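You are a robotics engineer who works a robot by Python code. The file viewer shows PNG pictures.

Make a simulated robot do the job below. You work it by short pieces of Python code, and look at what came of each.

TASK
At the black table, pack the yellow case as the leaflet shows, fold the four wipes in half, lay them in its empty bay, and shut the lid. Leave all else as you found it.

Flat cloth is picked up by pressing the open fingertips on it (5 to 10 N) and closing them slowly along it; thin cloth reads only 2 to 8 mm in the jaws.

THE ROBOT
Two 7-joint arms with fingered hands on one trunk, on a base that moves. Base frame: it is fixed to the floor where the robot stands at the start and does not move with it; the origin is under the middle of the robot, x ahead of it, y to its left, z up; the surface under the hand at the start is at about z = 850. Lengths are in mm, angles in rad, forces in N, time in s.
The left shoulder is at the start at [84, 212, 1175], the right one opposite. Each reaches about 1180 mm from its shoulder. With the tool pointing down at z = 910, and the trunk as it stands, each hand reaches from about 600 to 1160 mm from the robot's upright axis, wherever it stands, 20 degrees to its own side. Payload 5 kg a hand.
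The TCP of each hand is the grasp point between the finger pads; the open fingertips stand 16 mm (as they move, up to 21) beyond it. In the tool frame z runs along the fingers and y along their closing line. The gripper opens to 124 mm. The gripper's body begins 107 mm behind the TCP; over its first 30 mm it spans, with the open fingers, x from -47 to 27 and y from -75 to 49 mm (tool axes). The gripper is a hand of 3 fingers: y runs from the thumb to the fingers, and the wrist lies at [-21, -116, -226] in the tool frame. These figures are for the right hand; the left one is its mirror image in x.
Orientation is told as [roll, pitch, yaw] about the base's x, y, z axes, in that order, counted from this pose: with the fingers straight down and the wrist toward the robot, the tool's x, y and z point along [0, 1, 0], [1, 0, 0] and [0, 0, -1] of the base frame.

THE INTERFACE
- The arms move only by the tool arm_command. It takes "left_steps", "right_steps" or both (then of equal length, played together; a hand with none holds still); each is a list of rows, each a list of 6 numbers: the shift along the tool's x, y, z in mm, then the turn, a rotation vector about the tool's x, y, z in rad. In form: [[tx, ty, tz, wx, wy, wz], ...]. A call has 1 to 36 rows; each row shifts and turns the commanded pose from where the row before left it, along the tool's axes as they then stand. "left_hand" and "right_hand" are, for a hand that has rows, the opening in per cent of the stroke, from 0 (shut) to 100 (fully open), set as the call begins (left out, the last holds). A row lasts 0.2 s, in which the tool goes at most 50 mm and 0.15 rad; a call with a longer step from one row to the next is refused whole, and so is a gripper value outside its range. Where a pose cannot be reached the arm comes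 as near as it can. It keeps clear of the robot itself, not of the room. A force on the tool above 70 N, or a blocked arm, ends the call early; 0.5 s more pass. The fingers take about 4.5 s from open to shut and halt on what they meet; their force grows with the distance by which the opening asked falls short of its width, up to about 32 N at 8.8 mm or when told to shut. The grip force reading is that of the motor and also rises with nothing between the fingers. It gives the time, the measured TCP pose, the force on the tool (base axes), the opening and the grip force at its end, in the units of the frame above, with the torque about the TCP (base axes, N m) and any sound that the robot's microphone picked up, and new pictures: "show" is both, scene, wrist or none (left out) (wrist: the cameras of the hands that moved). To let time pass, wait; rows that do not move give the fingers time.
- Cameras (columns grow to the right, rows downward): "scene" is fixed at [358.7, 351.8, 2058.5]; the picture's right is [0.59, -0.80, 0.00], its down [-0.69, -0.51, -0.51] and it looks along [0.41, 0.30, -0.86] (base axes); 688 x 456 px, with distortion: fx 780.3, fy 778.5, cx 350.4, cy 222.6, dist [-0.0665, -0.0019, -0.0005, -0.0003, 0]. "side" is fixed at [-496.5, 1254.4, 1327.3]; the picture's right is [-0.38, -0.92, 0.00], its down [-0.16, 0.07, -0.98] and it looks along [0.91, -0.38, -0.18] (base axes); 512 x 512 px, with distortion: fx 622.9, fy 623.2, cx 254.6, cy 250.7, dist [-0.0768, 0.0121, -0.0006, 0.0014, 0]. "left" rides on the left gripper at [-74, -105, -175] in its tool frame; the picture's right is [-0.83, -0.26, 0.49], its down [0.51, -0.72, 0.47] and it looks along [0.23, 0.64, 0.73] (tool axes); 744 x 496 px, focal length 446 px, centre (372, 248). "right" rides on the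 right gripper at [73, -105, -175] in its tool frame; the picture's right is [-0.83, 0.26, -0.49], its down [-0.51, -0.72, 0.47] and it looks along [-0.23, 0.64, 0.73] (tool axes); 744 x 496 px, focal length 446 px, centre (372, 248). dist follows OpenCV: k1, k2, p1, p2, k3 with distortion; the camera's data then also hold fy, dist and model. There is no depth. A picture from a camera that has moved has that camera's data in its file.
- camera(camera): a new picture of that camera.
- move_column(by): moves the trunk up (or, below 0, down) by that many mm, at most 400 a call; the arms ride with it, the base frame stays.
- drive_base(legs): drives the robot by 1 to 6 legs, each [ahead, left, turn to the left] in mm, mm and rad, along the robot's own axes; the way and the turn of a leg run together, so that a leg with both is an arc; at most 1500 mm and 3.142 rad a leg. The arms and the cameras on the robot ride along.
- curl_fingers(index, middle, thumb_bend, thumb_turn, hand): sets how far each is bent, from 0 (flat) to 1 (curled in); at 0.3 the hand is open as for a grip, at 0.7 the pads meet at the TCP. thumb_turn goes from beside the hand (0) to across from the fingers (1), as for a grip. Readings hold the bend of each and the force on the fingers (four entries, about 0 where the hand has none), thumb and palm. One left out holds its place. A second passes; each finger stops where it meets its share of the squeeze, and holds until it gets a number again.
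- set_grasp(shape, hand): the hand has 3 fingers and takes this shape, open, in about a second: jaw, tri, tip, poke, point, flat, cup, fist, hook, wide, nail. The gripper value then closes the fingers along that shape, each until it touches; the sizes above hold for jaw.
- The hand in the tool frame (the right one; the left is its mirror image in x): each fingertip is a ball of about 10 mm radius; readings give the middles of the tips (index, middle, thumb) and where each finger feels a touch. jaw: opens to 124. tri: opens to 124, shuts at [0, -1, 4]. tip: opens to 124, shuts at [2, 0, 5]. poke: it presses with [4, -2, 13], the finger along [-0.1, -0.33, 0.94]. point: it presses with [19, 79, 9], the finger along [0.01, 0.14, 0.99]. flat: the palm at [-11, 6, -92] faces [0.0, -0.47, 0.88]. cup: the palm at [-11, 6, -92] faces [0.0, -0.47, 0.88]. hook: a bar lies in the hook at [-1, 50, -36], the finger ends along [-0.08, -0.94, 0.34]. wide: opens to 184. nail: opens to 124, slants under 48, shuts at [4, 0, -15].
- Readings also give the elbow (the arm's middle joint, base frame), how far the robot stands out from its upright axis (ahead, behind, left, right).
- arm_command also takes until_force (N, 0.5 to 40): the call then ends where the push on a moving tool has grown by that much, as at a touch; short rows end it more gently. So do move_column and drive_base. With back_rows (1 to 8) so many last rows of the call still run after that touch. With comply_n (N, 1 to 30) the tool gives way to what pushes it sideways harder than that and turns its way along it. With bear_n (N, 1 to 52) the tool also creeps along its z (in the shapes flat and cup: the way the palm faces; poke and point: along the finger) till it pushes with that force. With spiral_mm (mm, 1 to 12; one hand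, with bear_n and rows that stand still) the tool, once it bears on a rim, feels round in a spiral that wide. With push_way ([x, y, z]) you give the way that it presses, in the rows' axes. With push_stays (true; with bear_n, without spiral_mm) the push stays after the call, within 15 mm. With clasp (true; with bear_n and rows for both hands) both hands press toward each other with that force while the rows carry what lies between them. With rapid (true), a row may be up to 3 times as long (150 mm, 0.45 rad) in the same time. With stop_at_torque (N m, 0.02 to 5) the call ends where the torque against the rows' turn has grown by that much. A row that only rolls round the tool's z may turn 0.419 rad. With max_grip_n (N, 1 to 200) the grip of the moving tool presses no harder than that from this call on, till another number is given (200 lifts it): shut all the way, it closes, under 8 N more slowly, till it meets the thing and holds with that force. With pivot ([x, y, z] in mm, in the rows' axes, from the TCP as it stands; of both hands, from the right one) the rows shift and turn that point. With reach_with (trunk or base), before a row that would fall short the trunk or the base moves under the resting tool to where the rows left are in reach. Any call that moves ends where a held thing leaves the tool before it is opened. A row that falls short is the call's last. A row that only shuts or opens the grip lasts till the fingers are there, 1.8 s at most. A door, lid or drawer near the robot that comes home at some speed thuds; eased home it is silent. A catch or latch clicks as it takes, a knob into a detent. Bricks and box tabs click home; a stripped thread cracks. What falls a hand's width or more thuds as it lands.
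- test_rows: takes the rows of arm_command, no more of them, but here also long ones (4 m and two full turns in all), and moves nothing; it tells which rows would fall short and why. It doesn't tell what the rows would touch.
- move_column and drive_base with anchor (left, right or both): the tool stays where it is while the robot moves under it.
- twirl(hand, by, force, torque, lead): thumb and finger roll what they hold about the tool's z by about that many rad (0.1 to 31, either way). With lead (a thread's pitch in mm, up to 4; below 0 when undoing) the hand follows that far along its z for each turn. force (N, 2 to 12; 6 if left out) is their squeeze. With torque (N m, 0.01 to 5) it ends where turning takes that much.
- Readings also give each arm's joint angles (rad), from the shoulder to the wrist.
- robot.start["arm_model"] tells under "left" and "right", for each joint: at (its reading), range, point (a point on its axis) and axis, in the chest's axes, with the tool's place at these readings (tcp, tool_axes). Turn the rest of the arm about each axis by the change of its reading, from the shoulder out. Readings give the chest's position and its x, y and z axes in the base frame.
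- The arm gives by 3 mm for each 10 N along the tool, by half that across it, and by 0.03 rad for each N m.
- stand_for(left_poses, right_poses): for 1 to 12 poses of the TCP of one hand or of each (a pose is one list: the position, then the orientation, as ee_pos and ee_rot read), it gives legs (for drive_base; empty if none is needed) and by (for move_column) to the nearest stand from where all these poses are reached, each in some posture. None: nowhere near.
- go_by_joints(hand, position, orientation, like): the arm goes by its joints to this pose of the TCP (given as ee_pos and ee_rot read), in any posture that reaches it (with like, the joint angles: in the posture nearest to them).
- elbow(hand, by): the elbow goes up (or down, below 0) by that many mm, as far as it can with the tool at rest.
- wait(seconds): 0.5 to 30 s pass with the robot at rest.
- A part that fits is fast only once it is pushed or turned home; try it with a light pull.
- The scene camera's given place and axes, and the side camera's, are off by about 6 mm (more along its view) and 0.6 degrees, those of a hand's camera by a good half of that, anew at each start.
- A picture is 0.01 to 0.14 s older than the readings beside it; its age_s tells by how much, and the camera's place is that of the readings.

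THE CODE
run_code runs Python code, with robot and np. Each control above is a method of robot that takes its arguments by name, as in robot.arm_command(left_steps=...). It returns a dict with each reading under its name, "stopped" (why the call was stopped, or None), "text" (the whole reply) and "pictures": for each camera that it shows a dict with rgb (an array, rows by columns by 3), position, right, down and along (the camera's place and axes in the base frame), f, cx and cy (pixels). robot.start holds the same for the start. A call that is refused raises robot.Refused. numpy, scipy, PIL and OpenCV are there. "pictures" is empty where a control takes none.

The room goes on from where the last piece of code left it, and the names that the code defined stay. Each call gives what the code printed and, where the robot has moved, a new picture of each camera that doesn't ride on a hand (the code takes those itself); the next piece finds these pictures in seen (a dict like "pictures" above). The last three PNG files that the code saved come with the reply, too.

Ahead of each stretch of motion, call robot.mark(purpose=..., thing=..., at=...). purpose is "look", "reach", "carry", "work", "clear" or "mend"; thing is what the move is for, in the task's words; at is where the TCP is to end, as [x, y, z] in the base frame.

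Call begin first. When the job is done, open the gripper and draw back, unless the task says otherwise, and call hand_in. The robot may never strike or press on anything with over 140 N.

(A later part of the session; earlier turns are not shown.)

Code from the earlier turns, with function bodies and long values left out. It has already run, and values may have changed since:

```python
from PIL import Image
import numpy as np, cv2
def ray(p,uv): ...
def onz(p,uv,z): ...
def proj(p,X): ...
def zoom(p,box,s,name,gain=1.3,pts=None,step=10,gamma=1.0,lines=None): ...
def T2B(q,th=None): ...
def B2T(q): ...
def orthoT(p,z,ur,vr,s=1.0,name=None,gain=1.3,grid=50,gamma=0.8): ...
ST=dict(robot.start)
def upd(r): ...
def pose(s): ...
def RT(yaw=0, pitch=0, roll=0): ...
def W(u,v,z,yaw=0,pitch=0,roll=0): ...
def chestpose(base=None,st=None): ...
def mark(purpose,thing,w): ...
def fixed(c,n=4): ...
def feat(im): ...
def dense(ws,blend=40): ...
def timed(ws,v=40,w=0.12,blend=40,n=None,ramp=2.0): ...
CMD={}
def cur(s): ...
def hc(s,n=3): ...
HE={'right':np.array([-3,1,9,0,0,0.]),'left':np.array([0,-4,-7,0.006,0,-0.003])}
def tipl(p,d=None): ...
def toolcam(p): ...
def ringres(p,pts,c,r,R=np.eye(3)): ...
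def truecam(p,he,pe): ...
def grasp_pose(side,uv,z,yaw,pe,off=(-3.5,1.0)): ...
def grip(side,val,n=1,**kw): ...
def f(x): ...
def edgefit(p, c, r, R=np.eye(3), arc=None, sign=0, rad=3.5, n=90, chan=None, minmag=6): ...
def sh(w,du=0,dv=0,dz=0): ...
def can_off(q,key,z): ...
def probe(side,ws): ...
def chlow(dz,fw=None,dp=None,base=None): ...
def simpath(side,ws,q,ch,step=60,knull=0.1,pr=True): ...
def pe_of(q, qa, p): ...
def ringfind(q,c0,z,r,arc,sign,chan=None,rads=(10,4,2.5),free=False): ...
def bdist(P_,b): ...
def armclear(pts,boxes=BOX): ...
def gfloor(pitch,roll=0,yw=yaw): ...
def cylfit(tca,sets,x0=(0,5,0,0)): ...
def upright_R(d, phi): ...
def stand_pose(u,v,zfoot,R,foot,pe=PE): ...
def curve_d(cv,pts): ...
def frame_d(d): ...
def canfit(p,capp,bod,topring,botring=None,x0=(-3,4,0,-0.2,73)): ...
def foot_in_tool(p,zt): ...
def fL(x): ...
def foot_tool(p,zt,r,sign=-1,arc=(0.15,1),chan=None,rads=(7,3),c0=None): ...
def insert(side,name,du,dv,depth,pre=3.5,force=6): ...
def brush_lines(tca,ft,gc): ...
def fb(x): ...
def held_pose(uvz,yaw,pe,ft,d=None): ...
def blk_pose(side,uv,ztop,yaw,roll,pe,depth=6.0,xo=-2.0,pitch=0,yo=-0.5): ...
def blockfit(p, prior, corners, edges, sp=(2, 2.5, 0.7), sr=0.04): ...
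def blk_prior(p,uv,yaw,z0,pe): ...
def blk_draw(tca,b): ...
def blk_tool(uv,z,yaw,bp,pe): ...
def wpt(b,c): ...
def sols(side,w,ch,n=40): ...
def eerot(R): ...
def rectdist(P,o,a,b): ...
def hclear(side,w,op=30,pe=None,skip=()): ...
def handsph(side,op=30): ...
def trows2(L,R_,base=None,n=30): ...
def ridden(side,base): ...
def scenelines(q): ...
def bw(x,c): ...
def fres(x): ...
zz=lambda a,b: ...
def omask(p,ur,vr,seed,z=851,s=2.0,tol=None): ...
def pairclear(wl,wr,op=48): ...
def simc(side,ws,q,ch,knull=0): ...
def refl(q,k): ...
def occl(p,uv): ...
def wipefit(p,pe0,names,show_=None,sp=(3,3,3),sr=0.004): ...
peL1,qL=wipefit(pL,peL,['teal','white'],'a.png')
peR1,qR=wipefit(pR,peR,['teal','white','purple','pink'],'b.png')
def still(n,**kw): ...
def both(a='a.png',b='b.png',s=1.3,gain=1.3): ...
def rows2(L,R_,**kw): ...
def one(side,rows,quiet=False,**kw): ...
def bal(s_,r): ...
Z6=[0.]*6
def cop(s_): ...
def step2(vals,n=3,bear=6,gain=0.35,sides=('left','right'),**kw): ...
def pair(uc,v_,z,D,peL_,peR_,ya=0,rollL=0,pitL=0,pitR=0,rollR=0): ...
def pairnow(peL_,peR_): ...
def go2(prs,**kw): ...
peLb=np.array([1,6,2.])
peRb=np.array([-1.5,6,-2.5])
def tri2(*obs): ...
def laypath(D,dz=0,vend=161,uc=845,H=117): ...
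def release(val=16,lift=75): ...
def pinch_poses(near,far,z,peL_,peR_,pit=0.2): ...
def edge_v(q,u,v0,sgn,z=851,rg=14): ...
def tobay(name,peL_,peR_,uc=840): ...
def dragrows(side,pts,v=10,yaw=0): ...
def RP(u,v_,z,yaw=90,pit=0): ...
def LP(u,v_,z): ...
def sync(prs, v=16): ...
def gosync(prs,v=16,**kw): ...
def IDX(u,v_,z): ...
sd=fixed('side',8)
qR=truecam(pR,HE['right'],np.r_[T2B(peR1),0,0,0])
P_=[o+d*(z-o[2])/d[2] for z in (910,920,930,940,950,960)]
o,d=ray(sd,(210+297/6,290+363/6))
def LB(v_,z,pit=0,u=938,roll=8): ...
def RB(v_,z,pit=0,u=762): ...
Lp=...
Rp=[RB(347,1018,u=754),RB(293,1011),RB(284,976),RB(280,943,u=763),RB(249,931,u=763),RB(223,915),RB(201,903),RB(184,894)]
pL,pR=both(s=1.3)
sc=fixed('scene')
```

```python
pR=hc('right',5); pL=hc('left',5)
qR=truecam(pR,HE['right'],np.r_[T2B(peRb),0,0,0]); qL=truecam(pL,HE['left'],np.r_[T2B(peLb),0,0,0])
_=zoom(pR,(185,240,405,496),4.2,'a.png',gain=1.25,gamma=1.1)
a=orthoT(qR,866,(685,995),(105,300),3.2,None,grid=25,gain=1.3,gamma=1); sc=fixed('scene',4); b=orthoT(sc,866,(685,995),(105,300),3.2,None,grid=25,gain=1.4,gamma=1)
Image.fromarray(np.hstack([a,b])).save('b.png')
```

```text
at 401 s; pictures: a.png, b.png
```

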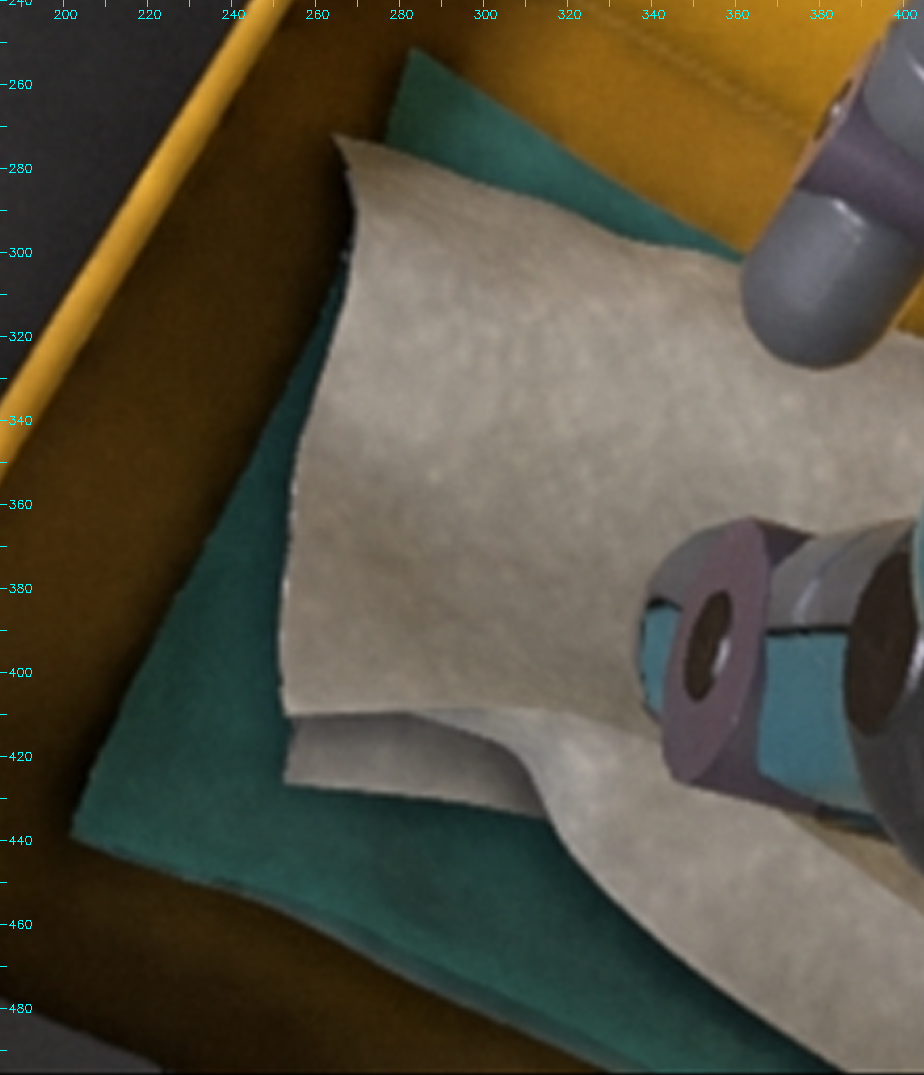

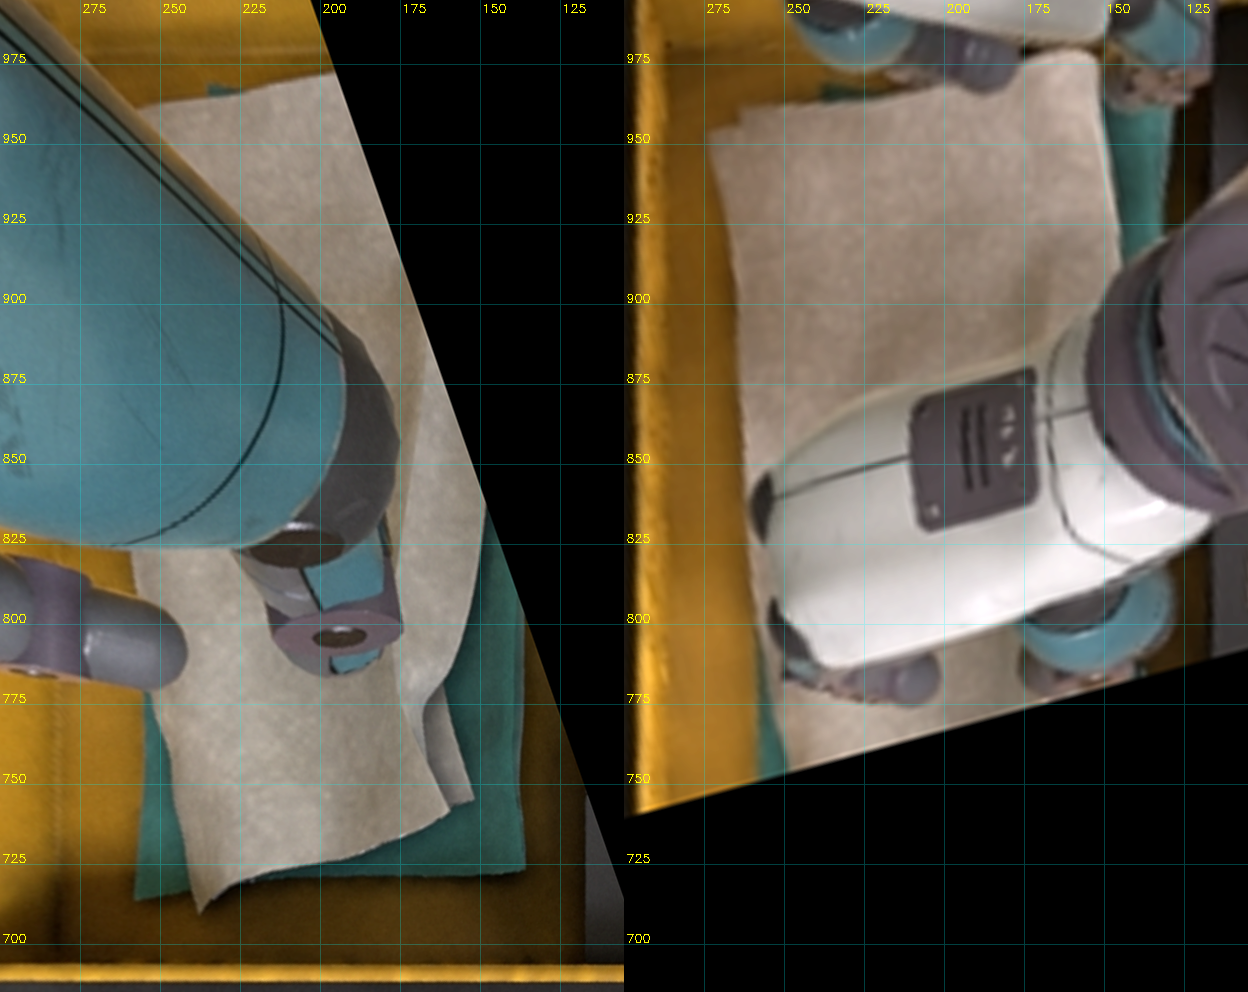

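```python
peRp=np.array([-2.7,6.3,-1.7])
wl,wr=pinch_poses((892+6,797.5),(1075+6,798),866+16,peL1,peRp,0.0)
prs=[pair(850,250,995,178,peLb,peRb,0,5,6,-3),pair(890,450,1000,180,peL1,peRp),(sh(wl,-15,-50,85),sh(wr,-15,-50,85))]
ch=chestpose(); simc('right',[cur('right')]+[b for a,b in prs]+[wr],np.array(ST['right_joint angles']),ch,0.1)
print([hclear('left',w,58,peLb)[0][:2] for w in timed([cur('left')]+[a for a,b in prs]+[wl],45,0.12,40)])
print(trows2([a for a,b in prs]+[wl,sh(wl,0,0,-18)],[b for a,b in prs]+[wr,sh(wr,0,0,-18)]).split('\n')[0])
mark('reach','purple wipe',wl)
r=go2(prs,v=45,blend=50,right_hand=52,max_grip_n=7)
sc=fixed('scene',4); _=orthoT(sc,866,(740,1010),(90,320),3.5,'c.png',grid=25)
```

```text
[763. 244. 998.] [ 1.85  0.72 -1.1   1.91  1.86 -1.46 -0.72] err 0 elb [ 469. -137. 1087.] (143, 'fore', 'lid')
   [ 803.  444. 1002.] [ 1.92  0.37 -1.21  1.81  1.75 -1.32 -0.5 ] err 0 elb [ 588.  -23. 1094.] (107, 'fore', 'lid')
   [883. 741. 969.] [ 1.97 -0.23 -1.34  1.23  1.64 -1.19 -0.49] err 0 elb [ 681.  251. 1115.] (103, 'elbow', 'case')
   [898. 791. 884.] [ 1.89 -0.35 -1.41  1.05  1.6  -1.11 -0.58] err 0 elb [ 672.  309. 1078.] (79, 'elbow', 'case')
[(4, 'green'), (17, 'green'), (37, 'lidL'), (30, 'lidL'), (26, 'lidL'), (14, 'lidL'), (21, 'lidL'), (54, 'lidL'), (94, 'lidL'), (135, 'lidL'), (145, 'leaflet'), (133, 'leaflet'), (121, 'leaflet'), (108, 'leaflet'), (96, 'leaflet'), (79, 'leaflet'), (56, 'leaflet'), (38, 'leaflet'), (30, 'leaflet')]
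every row is in reach
  > left joints allow a turn about the tool's z of: [1.92, -1.222]
  > right joints allow a turn about the tool's z of: [1.92, -0.524]
left T [1063.4  742.4  964.1] yaw/pitch/roll [-90.    0.1  -0.2] F [-0.2 -0.1  0. ] open 21.5 grip 0.0 q [ 2.    1.2  -1.38  1.3   2.11 -1.39 -1.19] elb [ 667. 1003. 1160.]
right T [883.3 742.9 965.8] yaw/pitch/roll [90.  -0.1  0.4] F [-0.6  0.1 -0.6] open 62.5 grip 0.0 q [ 2.09 -0.22 -1.49  1.22  1.82 -1.07 -0.51] elb [ 685.  245. 1164.]
at 405 s; pictures: scene, side, c.png
```

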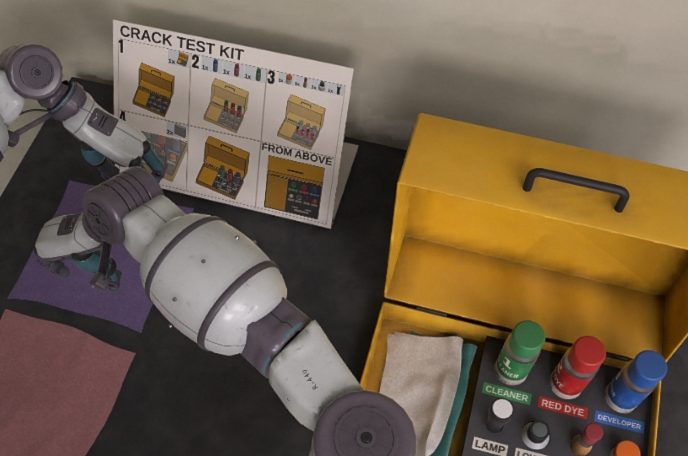

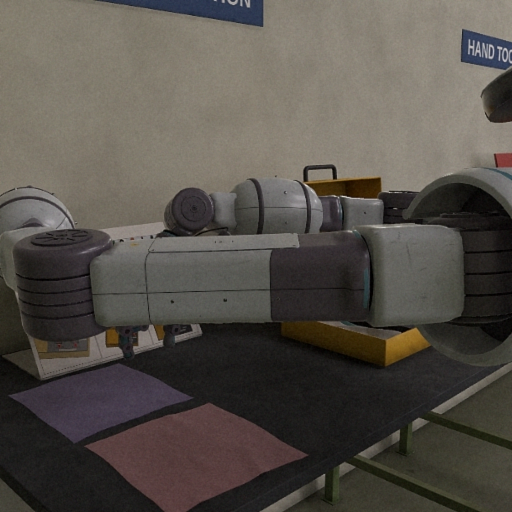

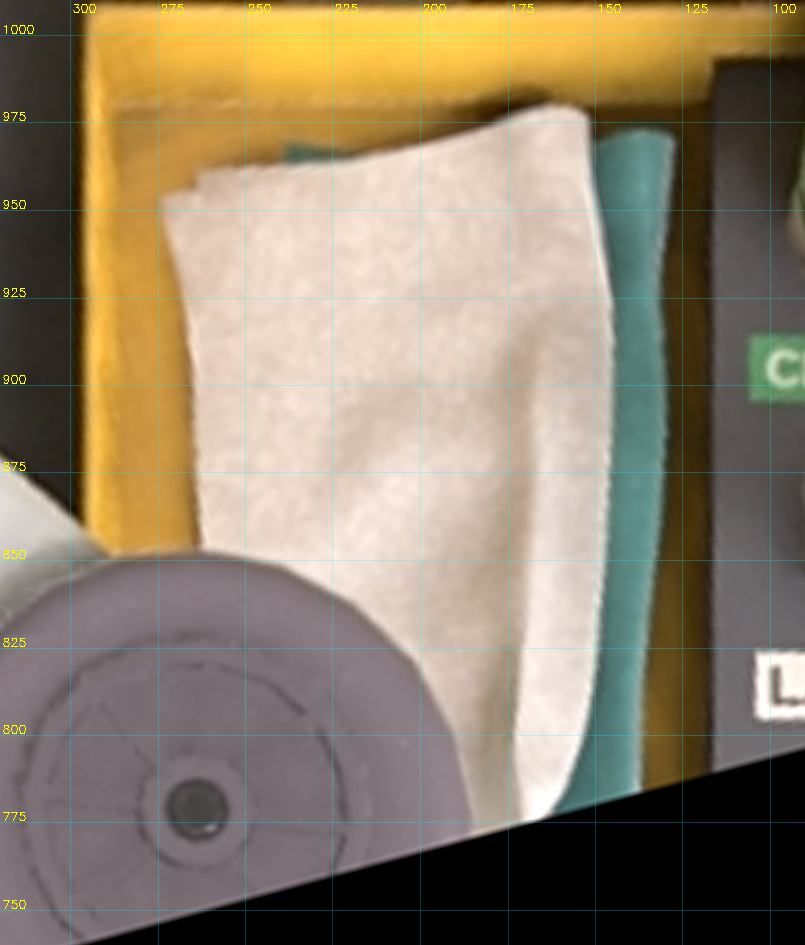

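```python
pL=hc('left',3); pR=hc('right',3)
try:
    peLp,_=wipefit(pL,peL1,['purple']); 
except Exception as e: print(e); peLp=peL1
try:
    peRp,_=wipefit(pR,peRp,['purple','pink'])
except Exception as e: print(e)
r=upd(robot.set_grasp(shape='tip',hand='left')); CMD.clear()
wl,wr=pinch_poses((892+6,797.5),(1075+6,798),866+12,peLp,peRp,0.0)
r=go2([(sh(wl,0,-5,35),sh(wr,0,-5,35)),(wl,wr)],v=13,blend=20,left_hand=52,right_hand=52,hold=1,quiet=True); bal('left',r); bal('right',r)
pL=hc('left',3); pR=hc('right',3)
qL=truecam(pL,HE['left'],np.r_[T2B(peLp),0,0,0]); qR=truecam(pR,HE['right'],np.r_[T2B(peRp),0,0,0])
a=orthoT(qL,851,(830,1130),(640,960),2,None,grid=25); b=orthoT(qR,851,(830,1130),(640,960),2,None,grid=25)
Image.fromarray(np.hstack([b,a])).save('a.png')
print('left edge by right cam',[(u,edge_v(qR,u,922,1)) for u in (860,875,890)])
print('right edge by left cam',[(u,edge_v(qL,u,672,-1)) for u in (865,892,940,980,1030,1050)])
```

```text
left n 36 pe [-0.4  5.6  2.7] rot [-0.01  0.03  0.04] rms 0.36
right n 74 pe [-3.5  7.6 -1.6] rot [ 0.01  0.01 -0.01] rms 0.19
  > left joints allow a turn about the tool's z of: [1.745, -1.396]
  > right joints allow a turn about the tool's z of: [1.396, -0.175]
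l t 408.9 [1078.8  792.4  875.9] pit 0.1 Ft [ 0.2  0.3 -0.1] cop x nan y nan op 64.8 g 0.0 tips [[0.4, 41.1, 5.3], [12.7, -3.8, -56.9], [0.5, -43.9, 4.2]] ff [0.0, 0.0, 0.0] tch None
r t 408.9 [898.7 789.8 879.6] pit 0.1 Ft [0.1 0.2 0.6] cop x nan y nan op 62.5 g 0.1 tips [[-0.5, 41.3, 5.6], [-12.9, -4.9, -56.3], [0.0, -42.1, 2.9]] ff [0.0, 0.0, 0.0] tch None
left edge by right cam [(860, 923.5), (875, 922.8), (890, 922.5)]
right edge by left cam [(865, 678.8), (892, 674.2), (940, 670.8), (980, 666.8), (1030, 668.5), (1050, 670.5)]
at 409 s; pictures: scene, side, a.png
```

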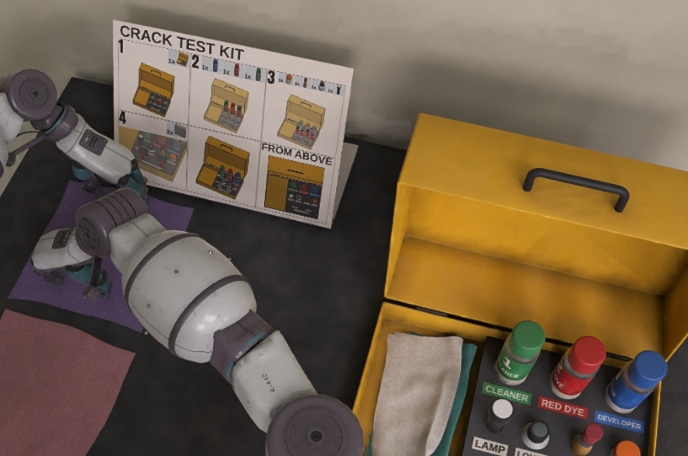

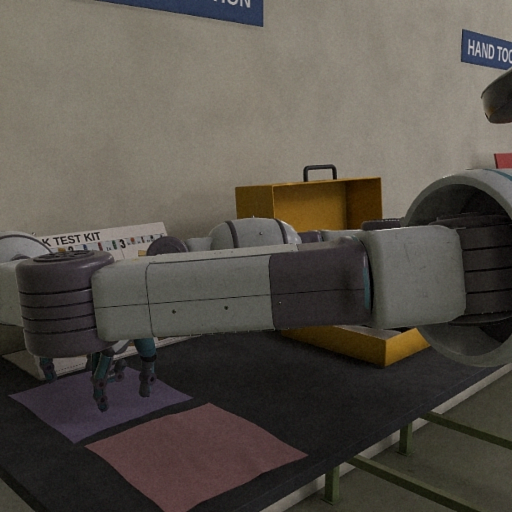

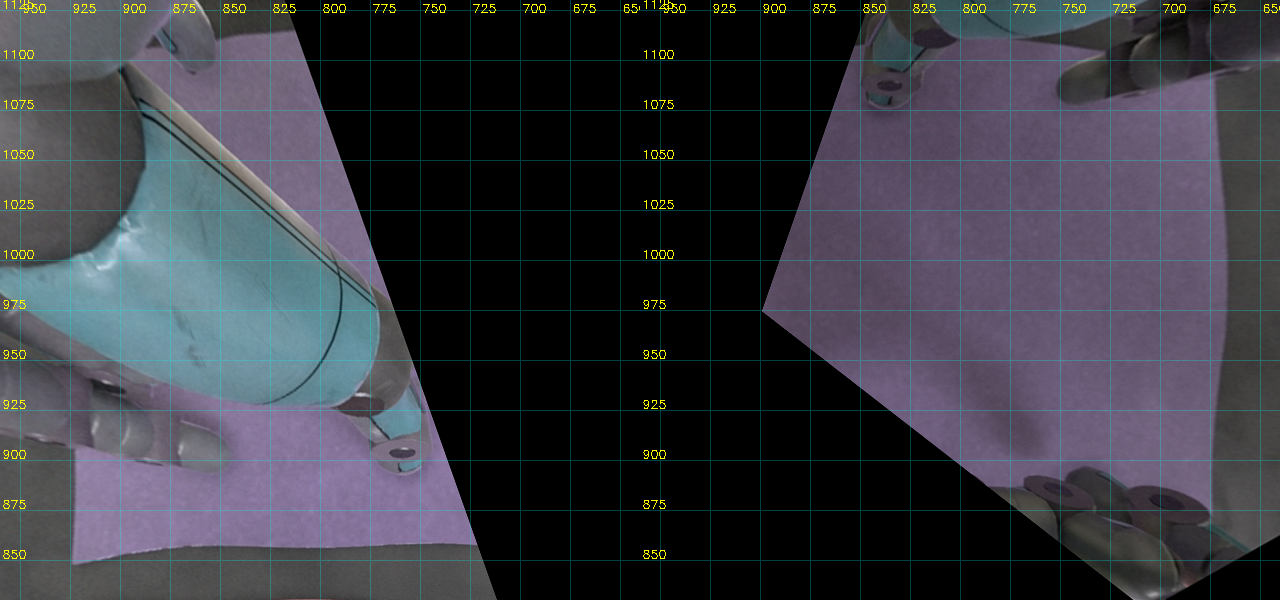

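```python
mark('work','purple wipe',sh(cur('left'),0,0,-12))
r=step2(None,7,bear=5)
for i in range(2):
    if max(abs(cop('left')),abs(cop('right')))>18: r=step2(None,2,bear=5,gain=0.3)
r=step2(0,3,bear=4,gain=0.15,max_grip_n=7)
pL,pR=both(s=1.3)
sd=fixed('side'); _=zoom(sd,(0,340,200,450),5.5,'c.png',gain=2.2,gamma=0.9)
```

```text
l t 410.6 [1078.3  792.   863.2] pit -0.0 Ft [ 0.2 -0.  -0.6] cop x nan y nan op 64.8 g 0.1 tips [[0.4, 41.1, 5.3], [12.7, -3.8, -56.9], [0.5, -43.9, 4.2]] ff [0.2, 0.0, 0.0] tch None
r t 410.6 [898.5 789.6 867.5] pit 0.1 Ft [-0.6  0.3 -4.7] cop x -3 y -7 op 62.5 g 0.1 tips [[-0.5, 41.3, 5.6], [-12.9, -4.9, -56.3], [0.0, -42.1, 2.9]] ff [0.3, 0.1, 0.0] tch [[2.7, 45.9, 16.0], None, None]
l t 414.9 [1078.2  792.   863.7] pit -0.0 Ft [-0.8  0.3 -3.6] cop x -5 y -34 op 0.0 g 7.0 tips [[-3.7, 5.3, 5.3], [12.1, -3.7, -70.1], [-0.5, -15.0, 4.5]] ff [0.1, 0.1, 0.0] tch None
r t 414.9 [897.8 788.7 867. ] pit -0.1 Ft [-0.2 -1.9 -3.4] cop x 0 y -46 op 4.1 g 7.2 tips [[6.2, -4.6, 2.0], [-12.0, -5.3, -68.2], [0.1, -25.2, 3.7]] ff [0.1, 0.1, 3.0] tch [None, None, [5.8, -30.1, 15.9]]
at 415 s; pictures: scene, side, a.png, b.png, c.png
```

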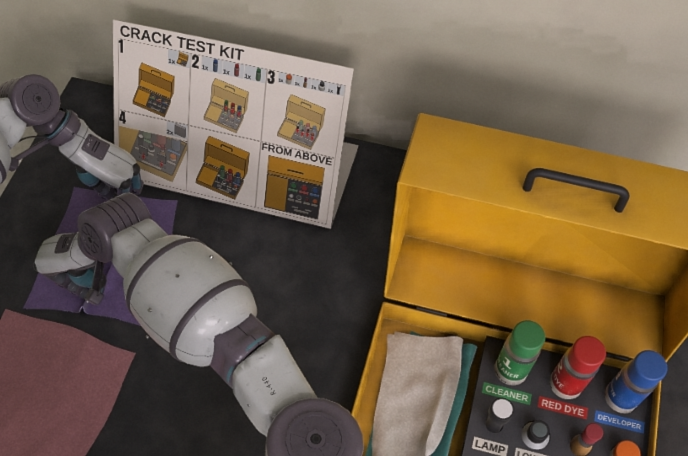

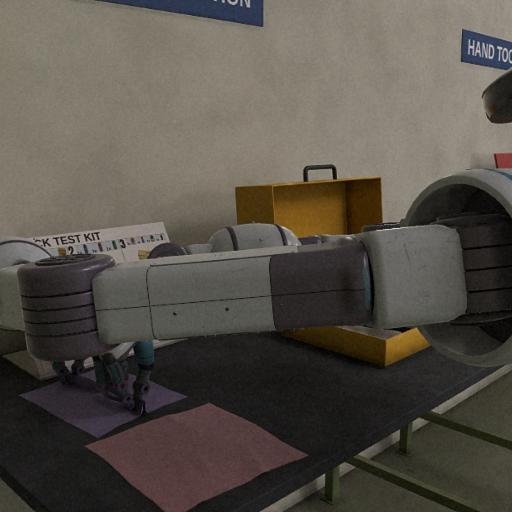

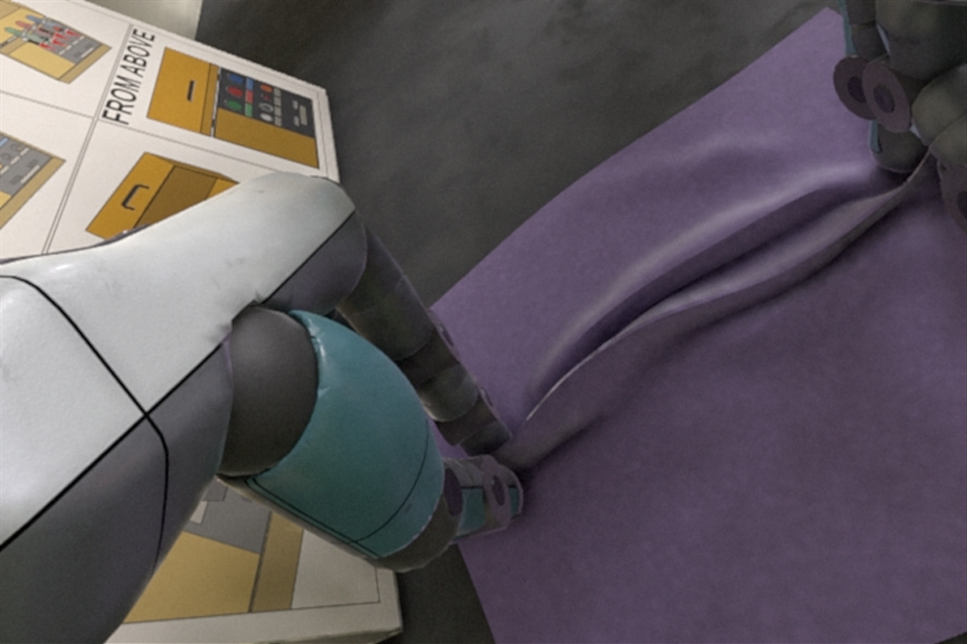

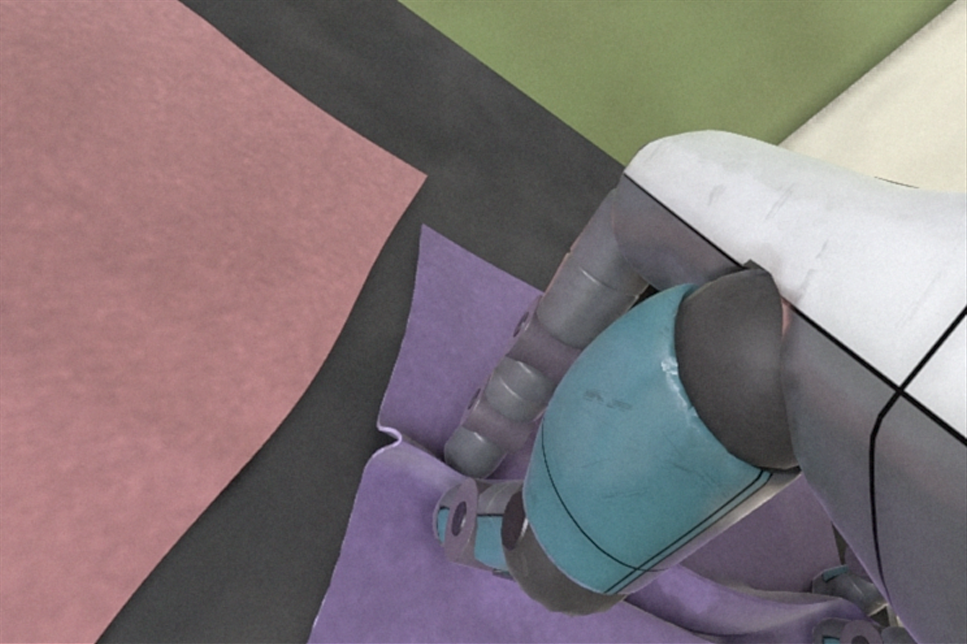

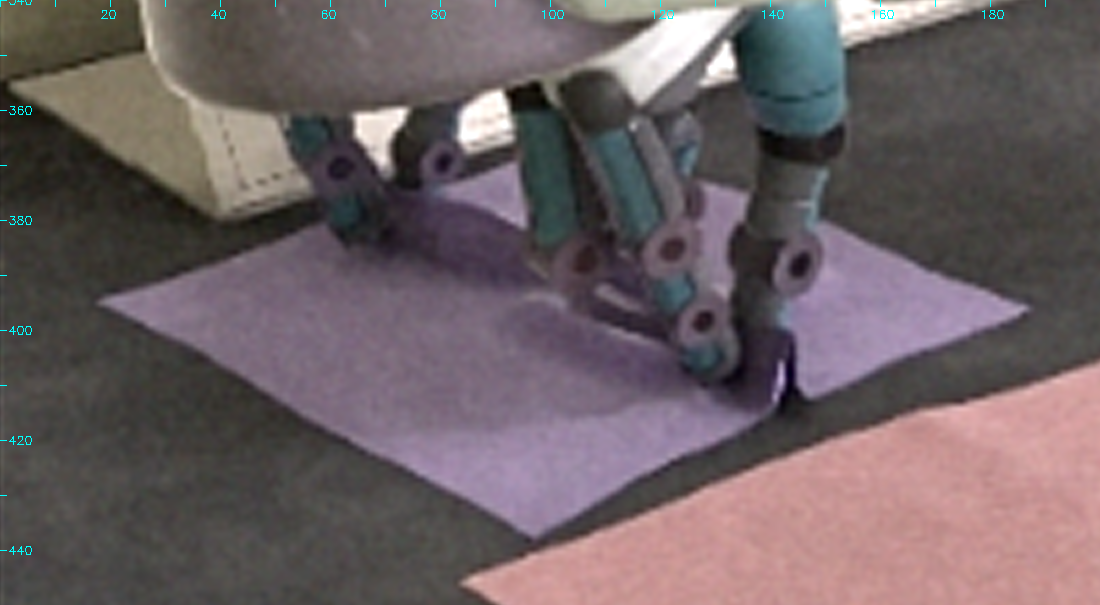

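```python
qL=truecam(pL,HE['left'],np.r_[T2B(peLp),0,0,0]); qR=truecam(pR,HE['right'],np.r_[T2B(peRp),0,0,0]); sc=fixed('scene',3)
def pinchpt(s_,pe_):
    t,R=pose(s_); tp=np.array(ST[s_+'_fingertips']); return B2T(t+R@((tp[0]+tp[2])/2))+pe_
print('pinches',pinchpt('left',peLp),pinchpt('right',peRp))
for nm,uv in [('FL',(97.5,438)),('FR',(187,396.3)),('BL',(18,395))]: print(nm,B2T(onz(sd,uv,851)).round(1))
print('FL right cam',B2T(onz(qR,(422/1.3,224/1.3),851)).round(1))
print('ridge top near',tri2((sd,(143,400)),(qR,(402/1.3,438/1.3))))
print('right edge',[(u,edge_v(qL,u,698,-1,rg=22)) for u in (880,900,950,1000,1050)],[(u,edge_v(sc,u,698,-1,rg=22)) for u in (1060,1075,1090)])
print('left edge',[(u,edge_v(sc,u,900,1,rg=22)) for u in (860,890,1040,1075,1090)])
_=orthoT(sc,851,(830,1130),(640,960),2.5,'a.png',grid=25)
```

```text
pinches [1075.67  802.35  861.51] [891.2  781.4  862.58]
FL [837.3 885.5 851. ]
FR [866. 678. 851.]
BL [1092.5  906.   851. ]
FL right cam [837.7 887.5 851. ]
ridge top near (array([861.5, 778.3, 876. ]), [0.4, 0.4])
right edge [(880, 678.8), (900, 681.1), (950, 682.3), (1000, 683.9), (1050, 694.1)] [(1060, 698.4), (1075, 702.3), (1090, 706.2)]
left edge [(860, 888.2), (890, 891.0), (1040, 901.6), (1075, 907.9), (1090, 911.4)]
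at 415 s; pictures: a.png
```

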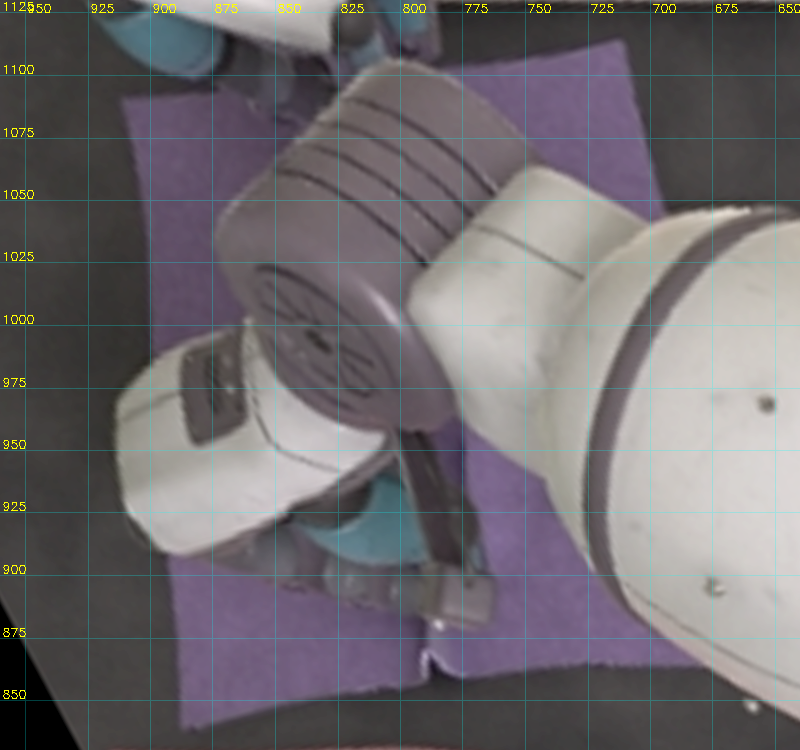

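```python
r=upd(robot.arm_command(left_steps=[Z6]*2,right_steps=[Z6]*2,left_hand=0,right_hand=0,max_grip_n=13)); CMD.clear()
def offs():
    o={}
    for s_ in('left','right'):
        tp=np.array(ST[s_+'_fingertips']); o[s_]=(tp[0]+tp[2])/2
    return o
OFF=offs(); print(OFF)
def PP(s_,u,v_,z,pe_,ya=0,pit=0,roll=0):
    R=RT((-90 if s_=='left' else 90)+ya,pit,roll); return (T2B(np.array([u,v_,z])-pe_)-R@OFF[s_],R)
a=pinchpt('left',peLp); b=pinchpt('right',peRp); print(a,b,np.linalg.norm(a-b))
D=np.linalg.norm(a-b)-3; c=(a+b)/2
prs=[(PP('left',a[0]-1,a[1]-1,905,peLp),PP('right',b[0]+1,b[1]+1,905,peRp)),(PP('left',c[0]+D/2-10,c[1]-10,1000,peLp),PP('right',c[0]-D/2-10,c[1]-10,1000,peRp))]
mark('work','purple wipe',prs[-1][0])
r=gosync(prs,v=15)
pL,pR=both(s=1.3)
sd=fixed('side'); _=zoom(sd,(0,300,200,430),5.5,'c.png',gain=2.2,gamma=0.9)
```

```text
{'left': array([-2.25, -6.15,  4.7 ]), 'right': array([  2.55, -13.35,   2.8 ])}
[1075.33  803.19  861.71] [891.7  782.99 862.43] 184.73659564315227
l t 418.8 [1068.   771.8 1000.1] pit 0.1 Ft [-0.1  0.5 -0.2] cop x nan y nan op 0.0 g 13.8 tips [[-4.6, 2.9, 5.1], [11.7, -3.1, -71.3], [1.2, -16.1, 3.6]] ff [0.1, 0.0, 0.0] tch None
r t 418.8 [ 889.2  789.3 1002.6] pit 0.1 Ft [-0.1  0.1  0.6] cop x nan y nan op 6.7 g 13.1 tips [[5.0, -2.4, 1.9], [-11.7, -2.8, -71.5], [0.2, -22.0, 3.4]] ff [0.1, 0.0, 0.0] tch None
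at 422 s; pictures: scene, side, a.png, b.png, c.png
```

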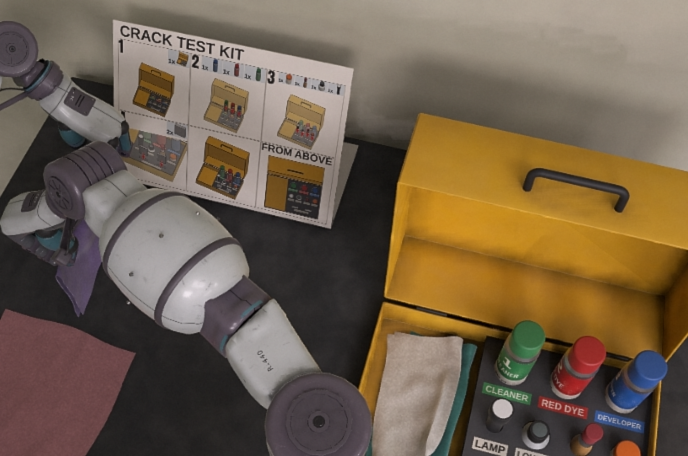

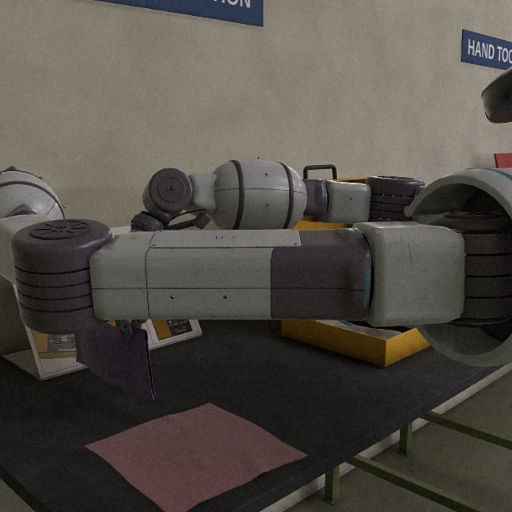

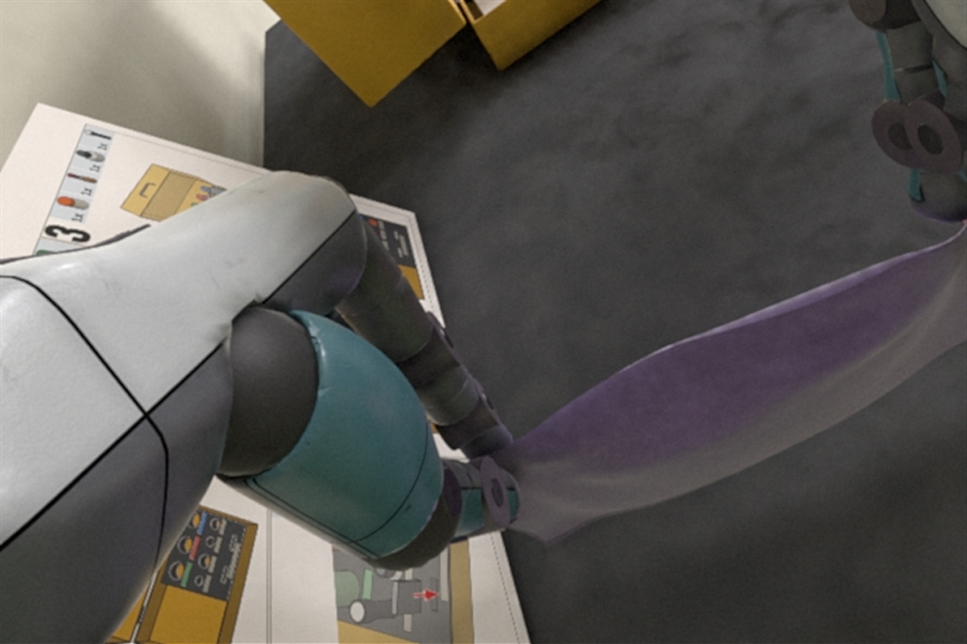

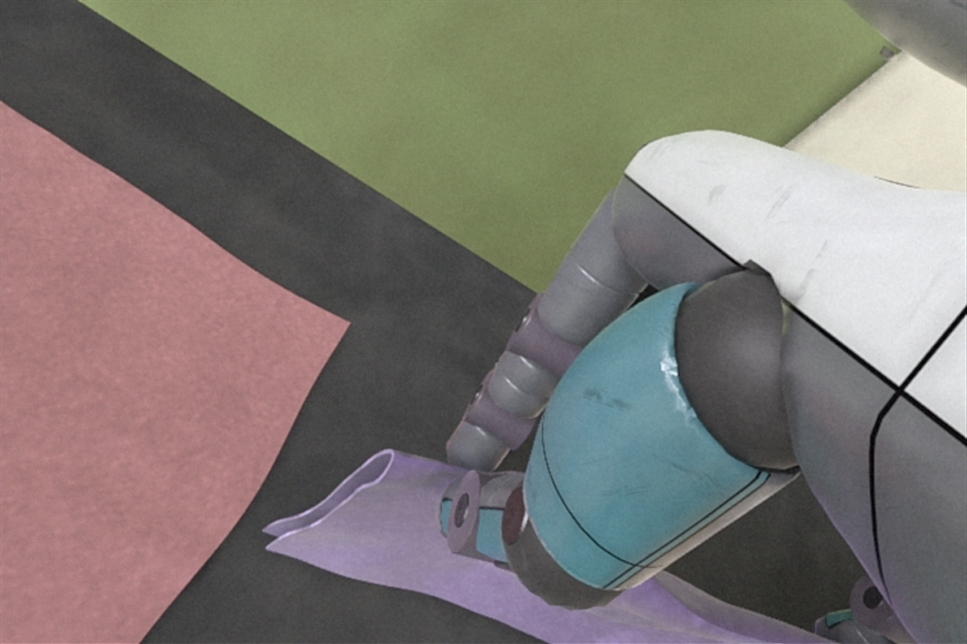

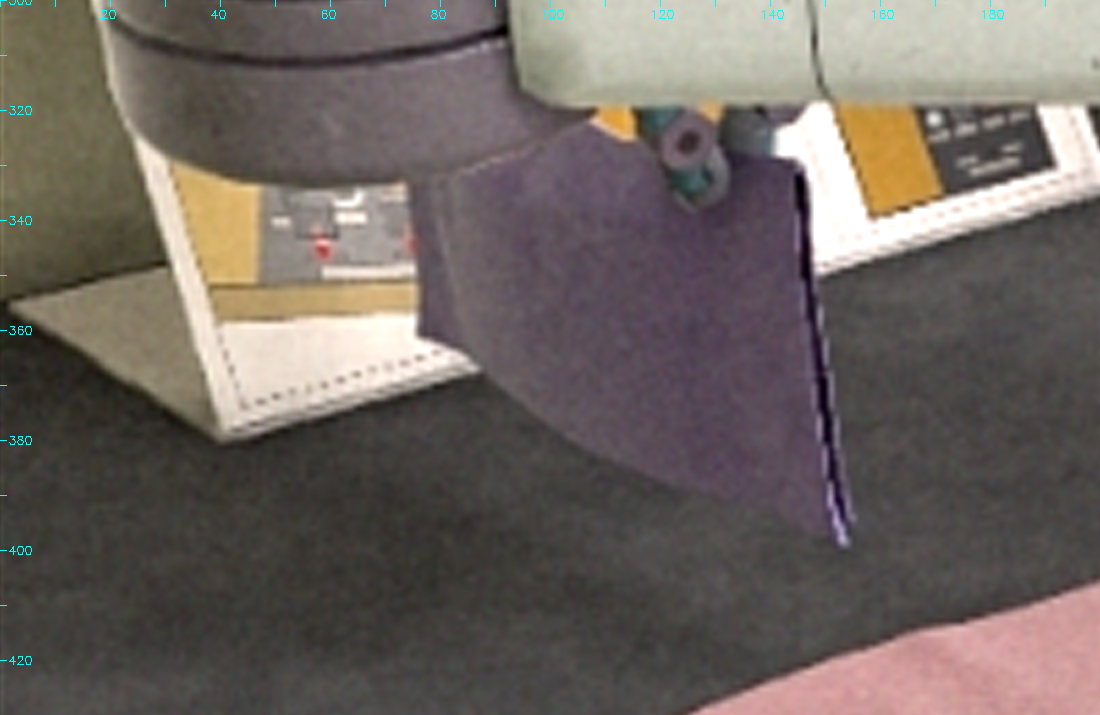

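```python
import inspect
print(D,OFF,peLb,peRb,peLp,peRp)
both()
```

```text
181.73659564315227 {'left': array([-2.25, -6.15,  4.7 ]), 'right': array([  2.55, -13.35,   2.8 ])} [1. 6. 2.] [-1.5  6.  -2.5] [-0.41  5.55  2.71] [-3.53  7.59 -1.59]
at 422 s; pictures: a.png, b.png
```

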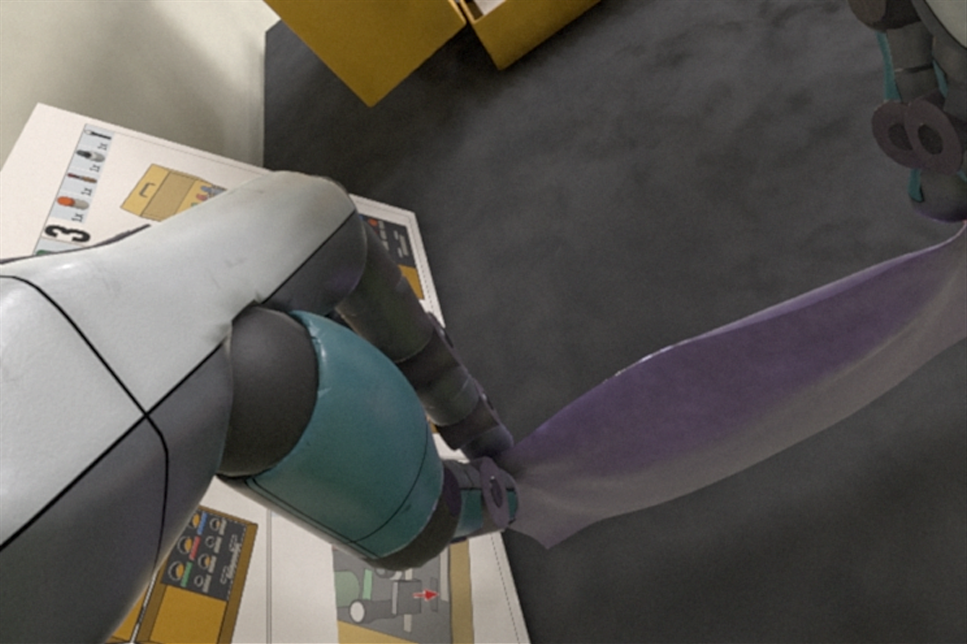

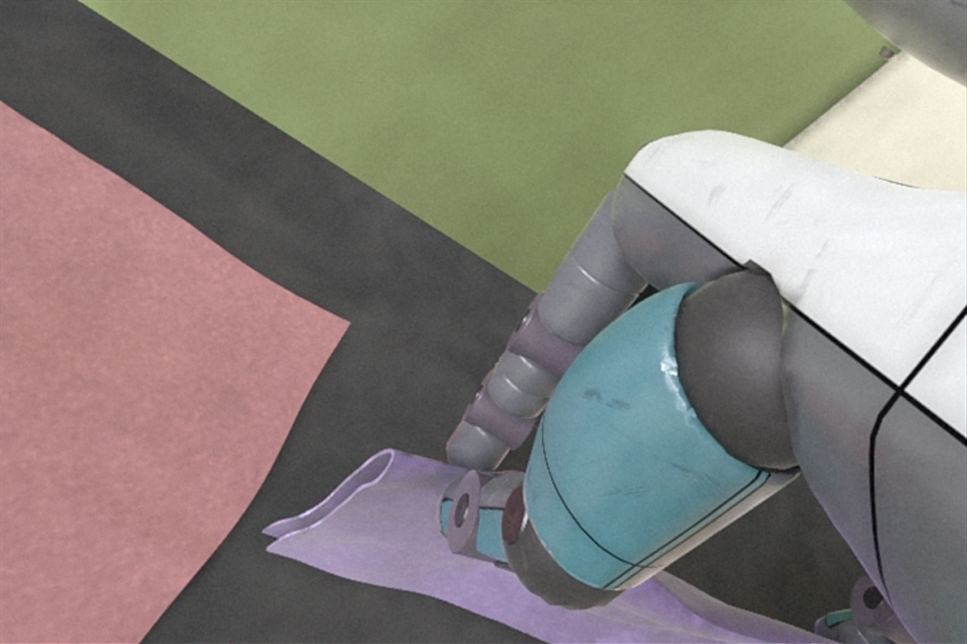

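```python
print(ST['left_fingertips'],ST['right_fingertips'],ST['left_opening'],ST['right_opening'])
print(pinchpt('left',peLp),pinchpt('right',peRp))
def pp2(uc,v_,z,pt=0,roll=0,peL_=None,peR_=None,ya=0,Dd=None):
    Dd=D if Dd is None else Dd
    peL_=peLb if peL_ is None else peL_; peR_=peRb if peR_ is None else peR_
    e=np.array([np.cos(np.radians(ya)),np.sin(np.radians(ya))])*Dd/2
    return PP('left',uc+e[0],v_+e[1],z,peL_,ya,pt,roll),PP('right',uc-e[0],v_-e[1],z,peR_,ya,-pt*0.6,0)
cL,cR=cur('left'),cur('right')
print('cmd dist',np.linalg.norm((cL[0]+cL[1]@OFF['left']+T2B(peLp))-(cR[0]+cR[1]@OFF['right']+T2B(peRp))))
carry=[pp2(900,600,1030,0,3,peLp,peRp),pp2(848,420,1040,0,6),pp2(843,345,1040,0,8),pp2(843,290,1036,0,8)]
lay=[pp2(843,276,1010,0,8),pp2(843,272,988,1,8),pp2(843,255,967,3,8),pp2(843,220,935,7,8),pp2(843,186,910,10,8),pp2(843,166,897,12,8)]
for a,b in carry+lay:
    print(B2T(a[0]).round(),B2T(b[0]).round(),hclear('left',a,5,peLb),hclear('right',b,5,peRb),pairclear(a,b,5))
ch=chestpose()
simc('left',[cL]+[a for a,b in carry+lay],np.array(ST['left_joints']) if 'left_joints' in ST else None,ch,0.1) if 'left_joints' in ST else print([k for k in ST.keys()])
```

```text
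[[-4.6, 2.9, 5.1], [11.7, -3.1, -71.3], [1.2, -16.1, 3.6]] [[5.0, -2.4, 1.9], [-11.7, -2.8, -71.5], [0.2, -22.0, 3.4]] 0.0 6.7
[1065.84  783.93  998.46] [883.06 784.73 998.35]
cmd dist 181.73659564315219
[ 993.  588. 1032.] [ 815.  606. 1034.] [(179, 'leaflet', 6), (243, 'lidL', 10), (260, 'lidtop', 10)] [(222, 'lidtop', 23), (223, 'lidL', 23), (311, 'wallL', 13)] 88
[ 940.  408. 1043.] [ 761.  427. 1045.] [(82, 'lidL', 9), (115, 'lidtop', 11), (159, 'wallL', 1)] [(169, 'wallL', 13), (180, 'wallF', 13), (189, 'lidtop', 23)] 79
[ 934.  333. 1043.] [ 756.  352. 1045.] [(46, 'lidL', 7), (85, 'lidtop', 18), (122, 'wallL', 0)] [(129, 'wallL', 12), (141, 'wallF', 12), (193, 'lidtop', 23)] 73
[ 934.  278. 1039.] [ 756.  297. 1041.] [(43, 'lidL', 6), (63, 'lidtop', 19), (114, 'wallL', 0)] [(113, 'wallL', 12), (126, 'wallF', 0), (192, 'lidtop', 23)] 73
[ 934.  264. 1013.] [ 756.  283. 1015.] [(45, 'lidL', 18), (65, 'lidtop', 20), (89, 'wallL', 12)] [(87, 'wallL', 0), (101, 'wallF', 0), (184, 'foam', 13)] 73
[934. 260. 991.] [756. 279. 993.] [(43, 'lidL', 18), (68, 'wallL', 12), (74, 'lidtop', 20)] [(64, 'wallL', 0), (81, 'wallF', 0), (167, 'foam', 13)] 74
[934. 243. 970.] [756. 262. 972.] [(41, 'lidL', 18), (52, 'wallL', 12), (57, 'wallB', 6)] [(43, 'wallL', 6), (65, 'wallF', 0), (141, 'foam', 13)] 75
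[934. 208. 939.] [756. 228. 939.] [(33, 'wallB', 6), (40, 'lidL', 20), (46, 'wallL', 13)] [(30, 'wallL', 1), (47, 'wallF', 0), (95, 'foam', 13)] 78
[934. 175. 914.] [756. 194. 914.] [(22, 'wallB', 6), (34, 'green', 9), (36, 'lidL', 23)] [(41, 'wallF', 1), (42, 'wallL', 8), (54, 'foam', 13)] 80
[934. 155. 901.] [756. 174. 901.] [(17, 'green', 9), (20, 'foam', 1), (22, 'wallB', 6)] [(30, 'foam', 13), (41, 'wallF', 1), (50, 'wallL', 3)] 81
['stopped', 'text', 'time_s', 'left_ee_pos', 'left_ee_rot', 'left_ft_force', 'left_wrist_torque', 'left_opening', 'left_gripper_force', 'left_shape', 'left_bend', 'left_finger forces', 'left_fingertips', 'left_joint angles', 'left_elbow', 'right_ee_pos', 'right_ee_rot', 'right_ft_force', 'right_wrist_torque', 'right_opening', 'right_gripper_force', 'right_shape', 'right_bend', 'right_finger forces', 'right_fingertips', 'right_joint angles', 'right_elbow', 'trunk travel left (down, up)', 'robot x, y, heading', 'stands out', 'chest position', 'chest axes', 'pictures', 'arm_model', "right joints allow a turn about the tool's z of", 'left_mean force', 'right_mean force', 'right_touch', 'heard', "left joints allow a turn about the tool's z of", 'left_touch', 'stopped in row 11 (left hand)', 'stopped in row 1 (right hand)', 'stopped in row 1 (left hand)', 'stopped in row 3 (left hand)', 'stopped in row 8 (right hand)', 'stopped in row 4 (right hand)']
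at 422 s; pictures: none, as the robot has not moved
```

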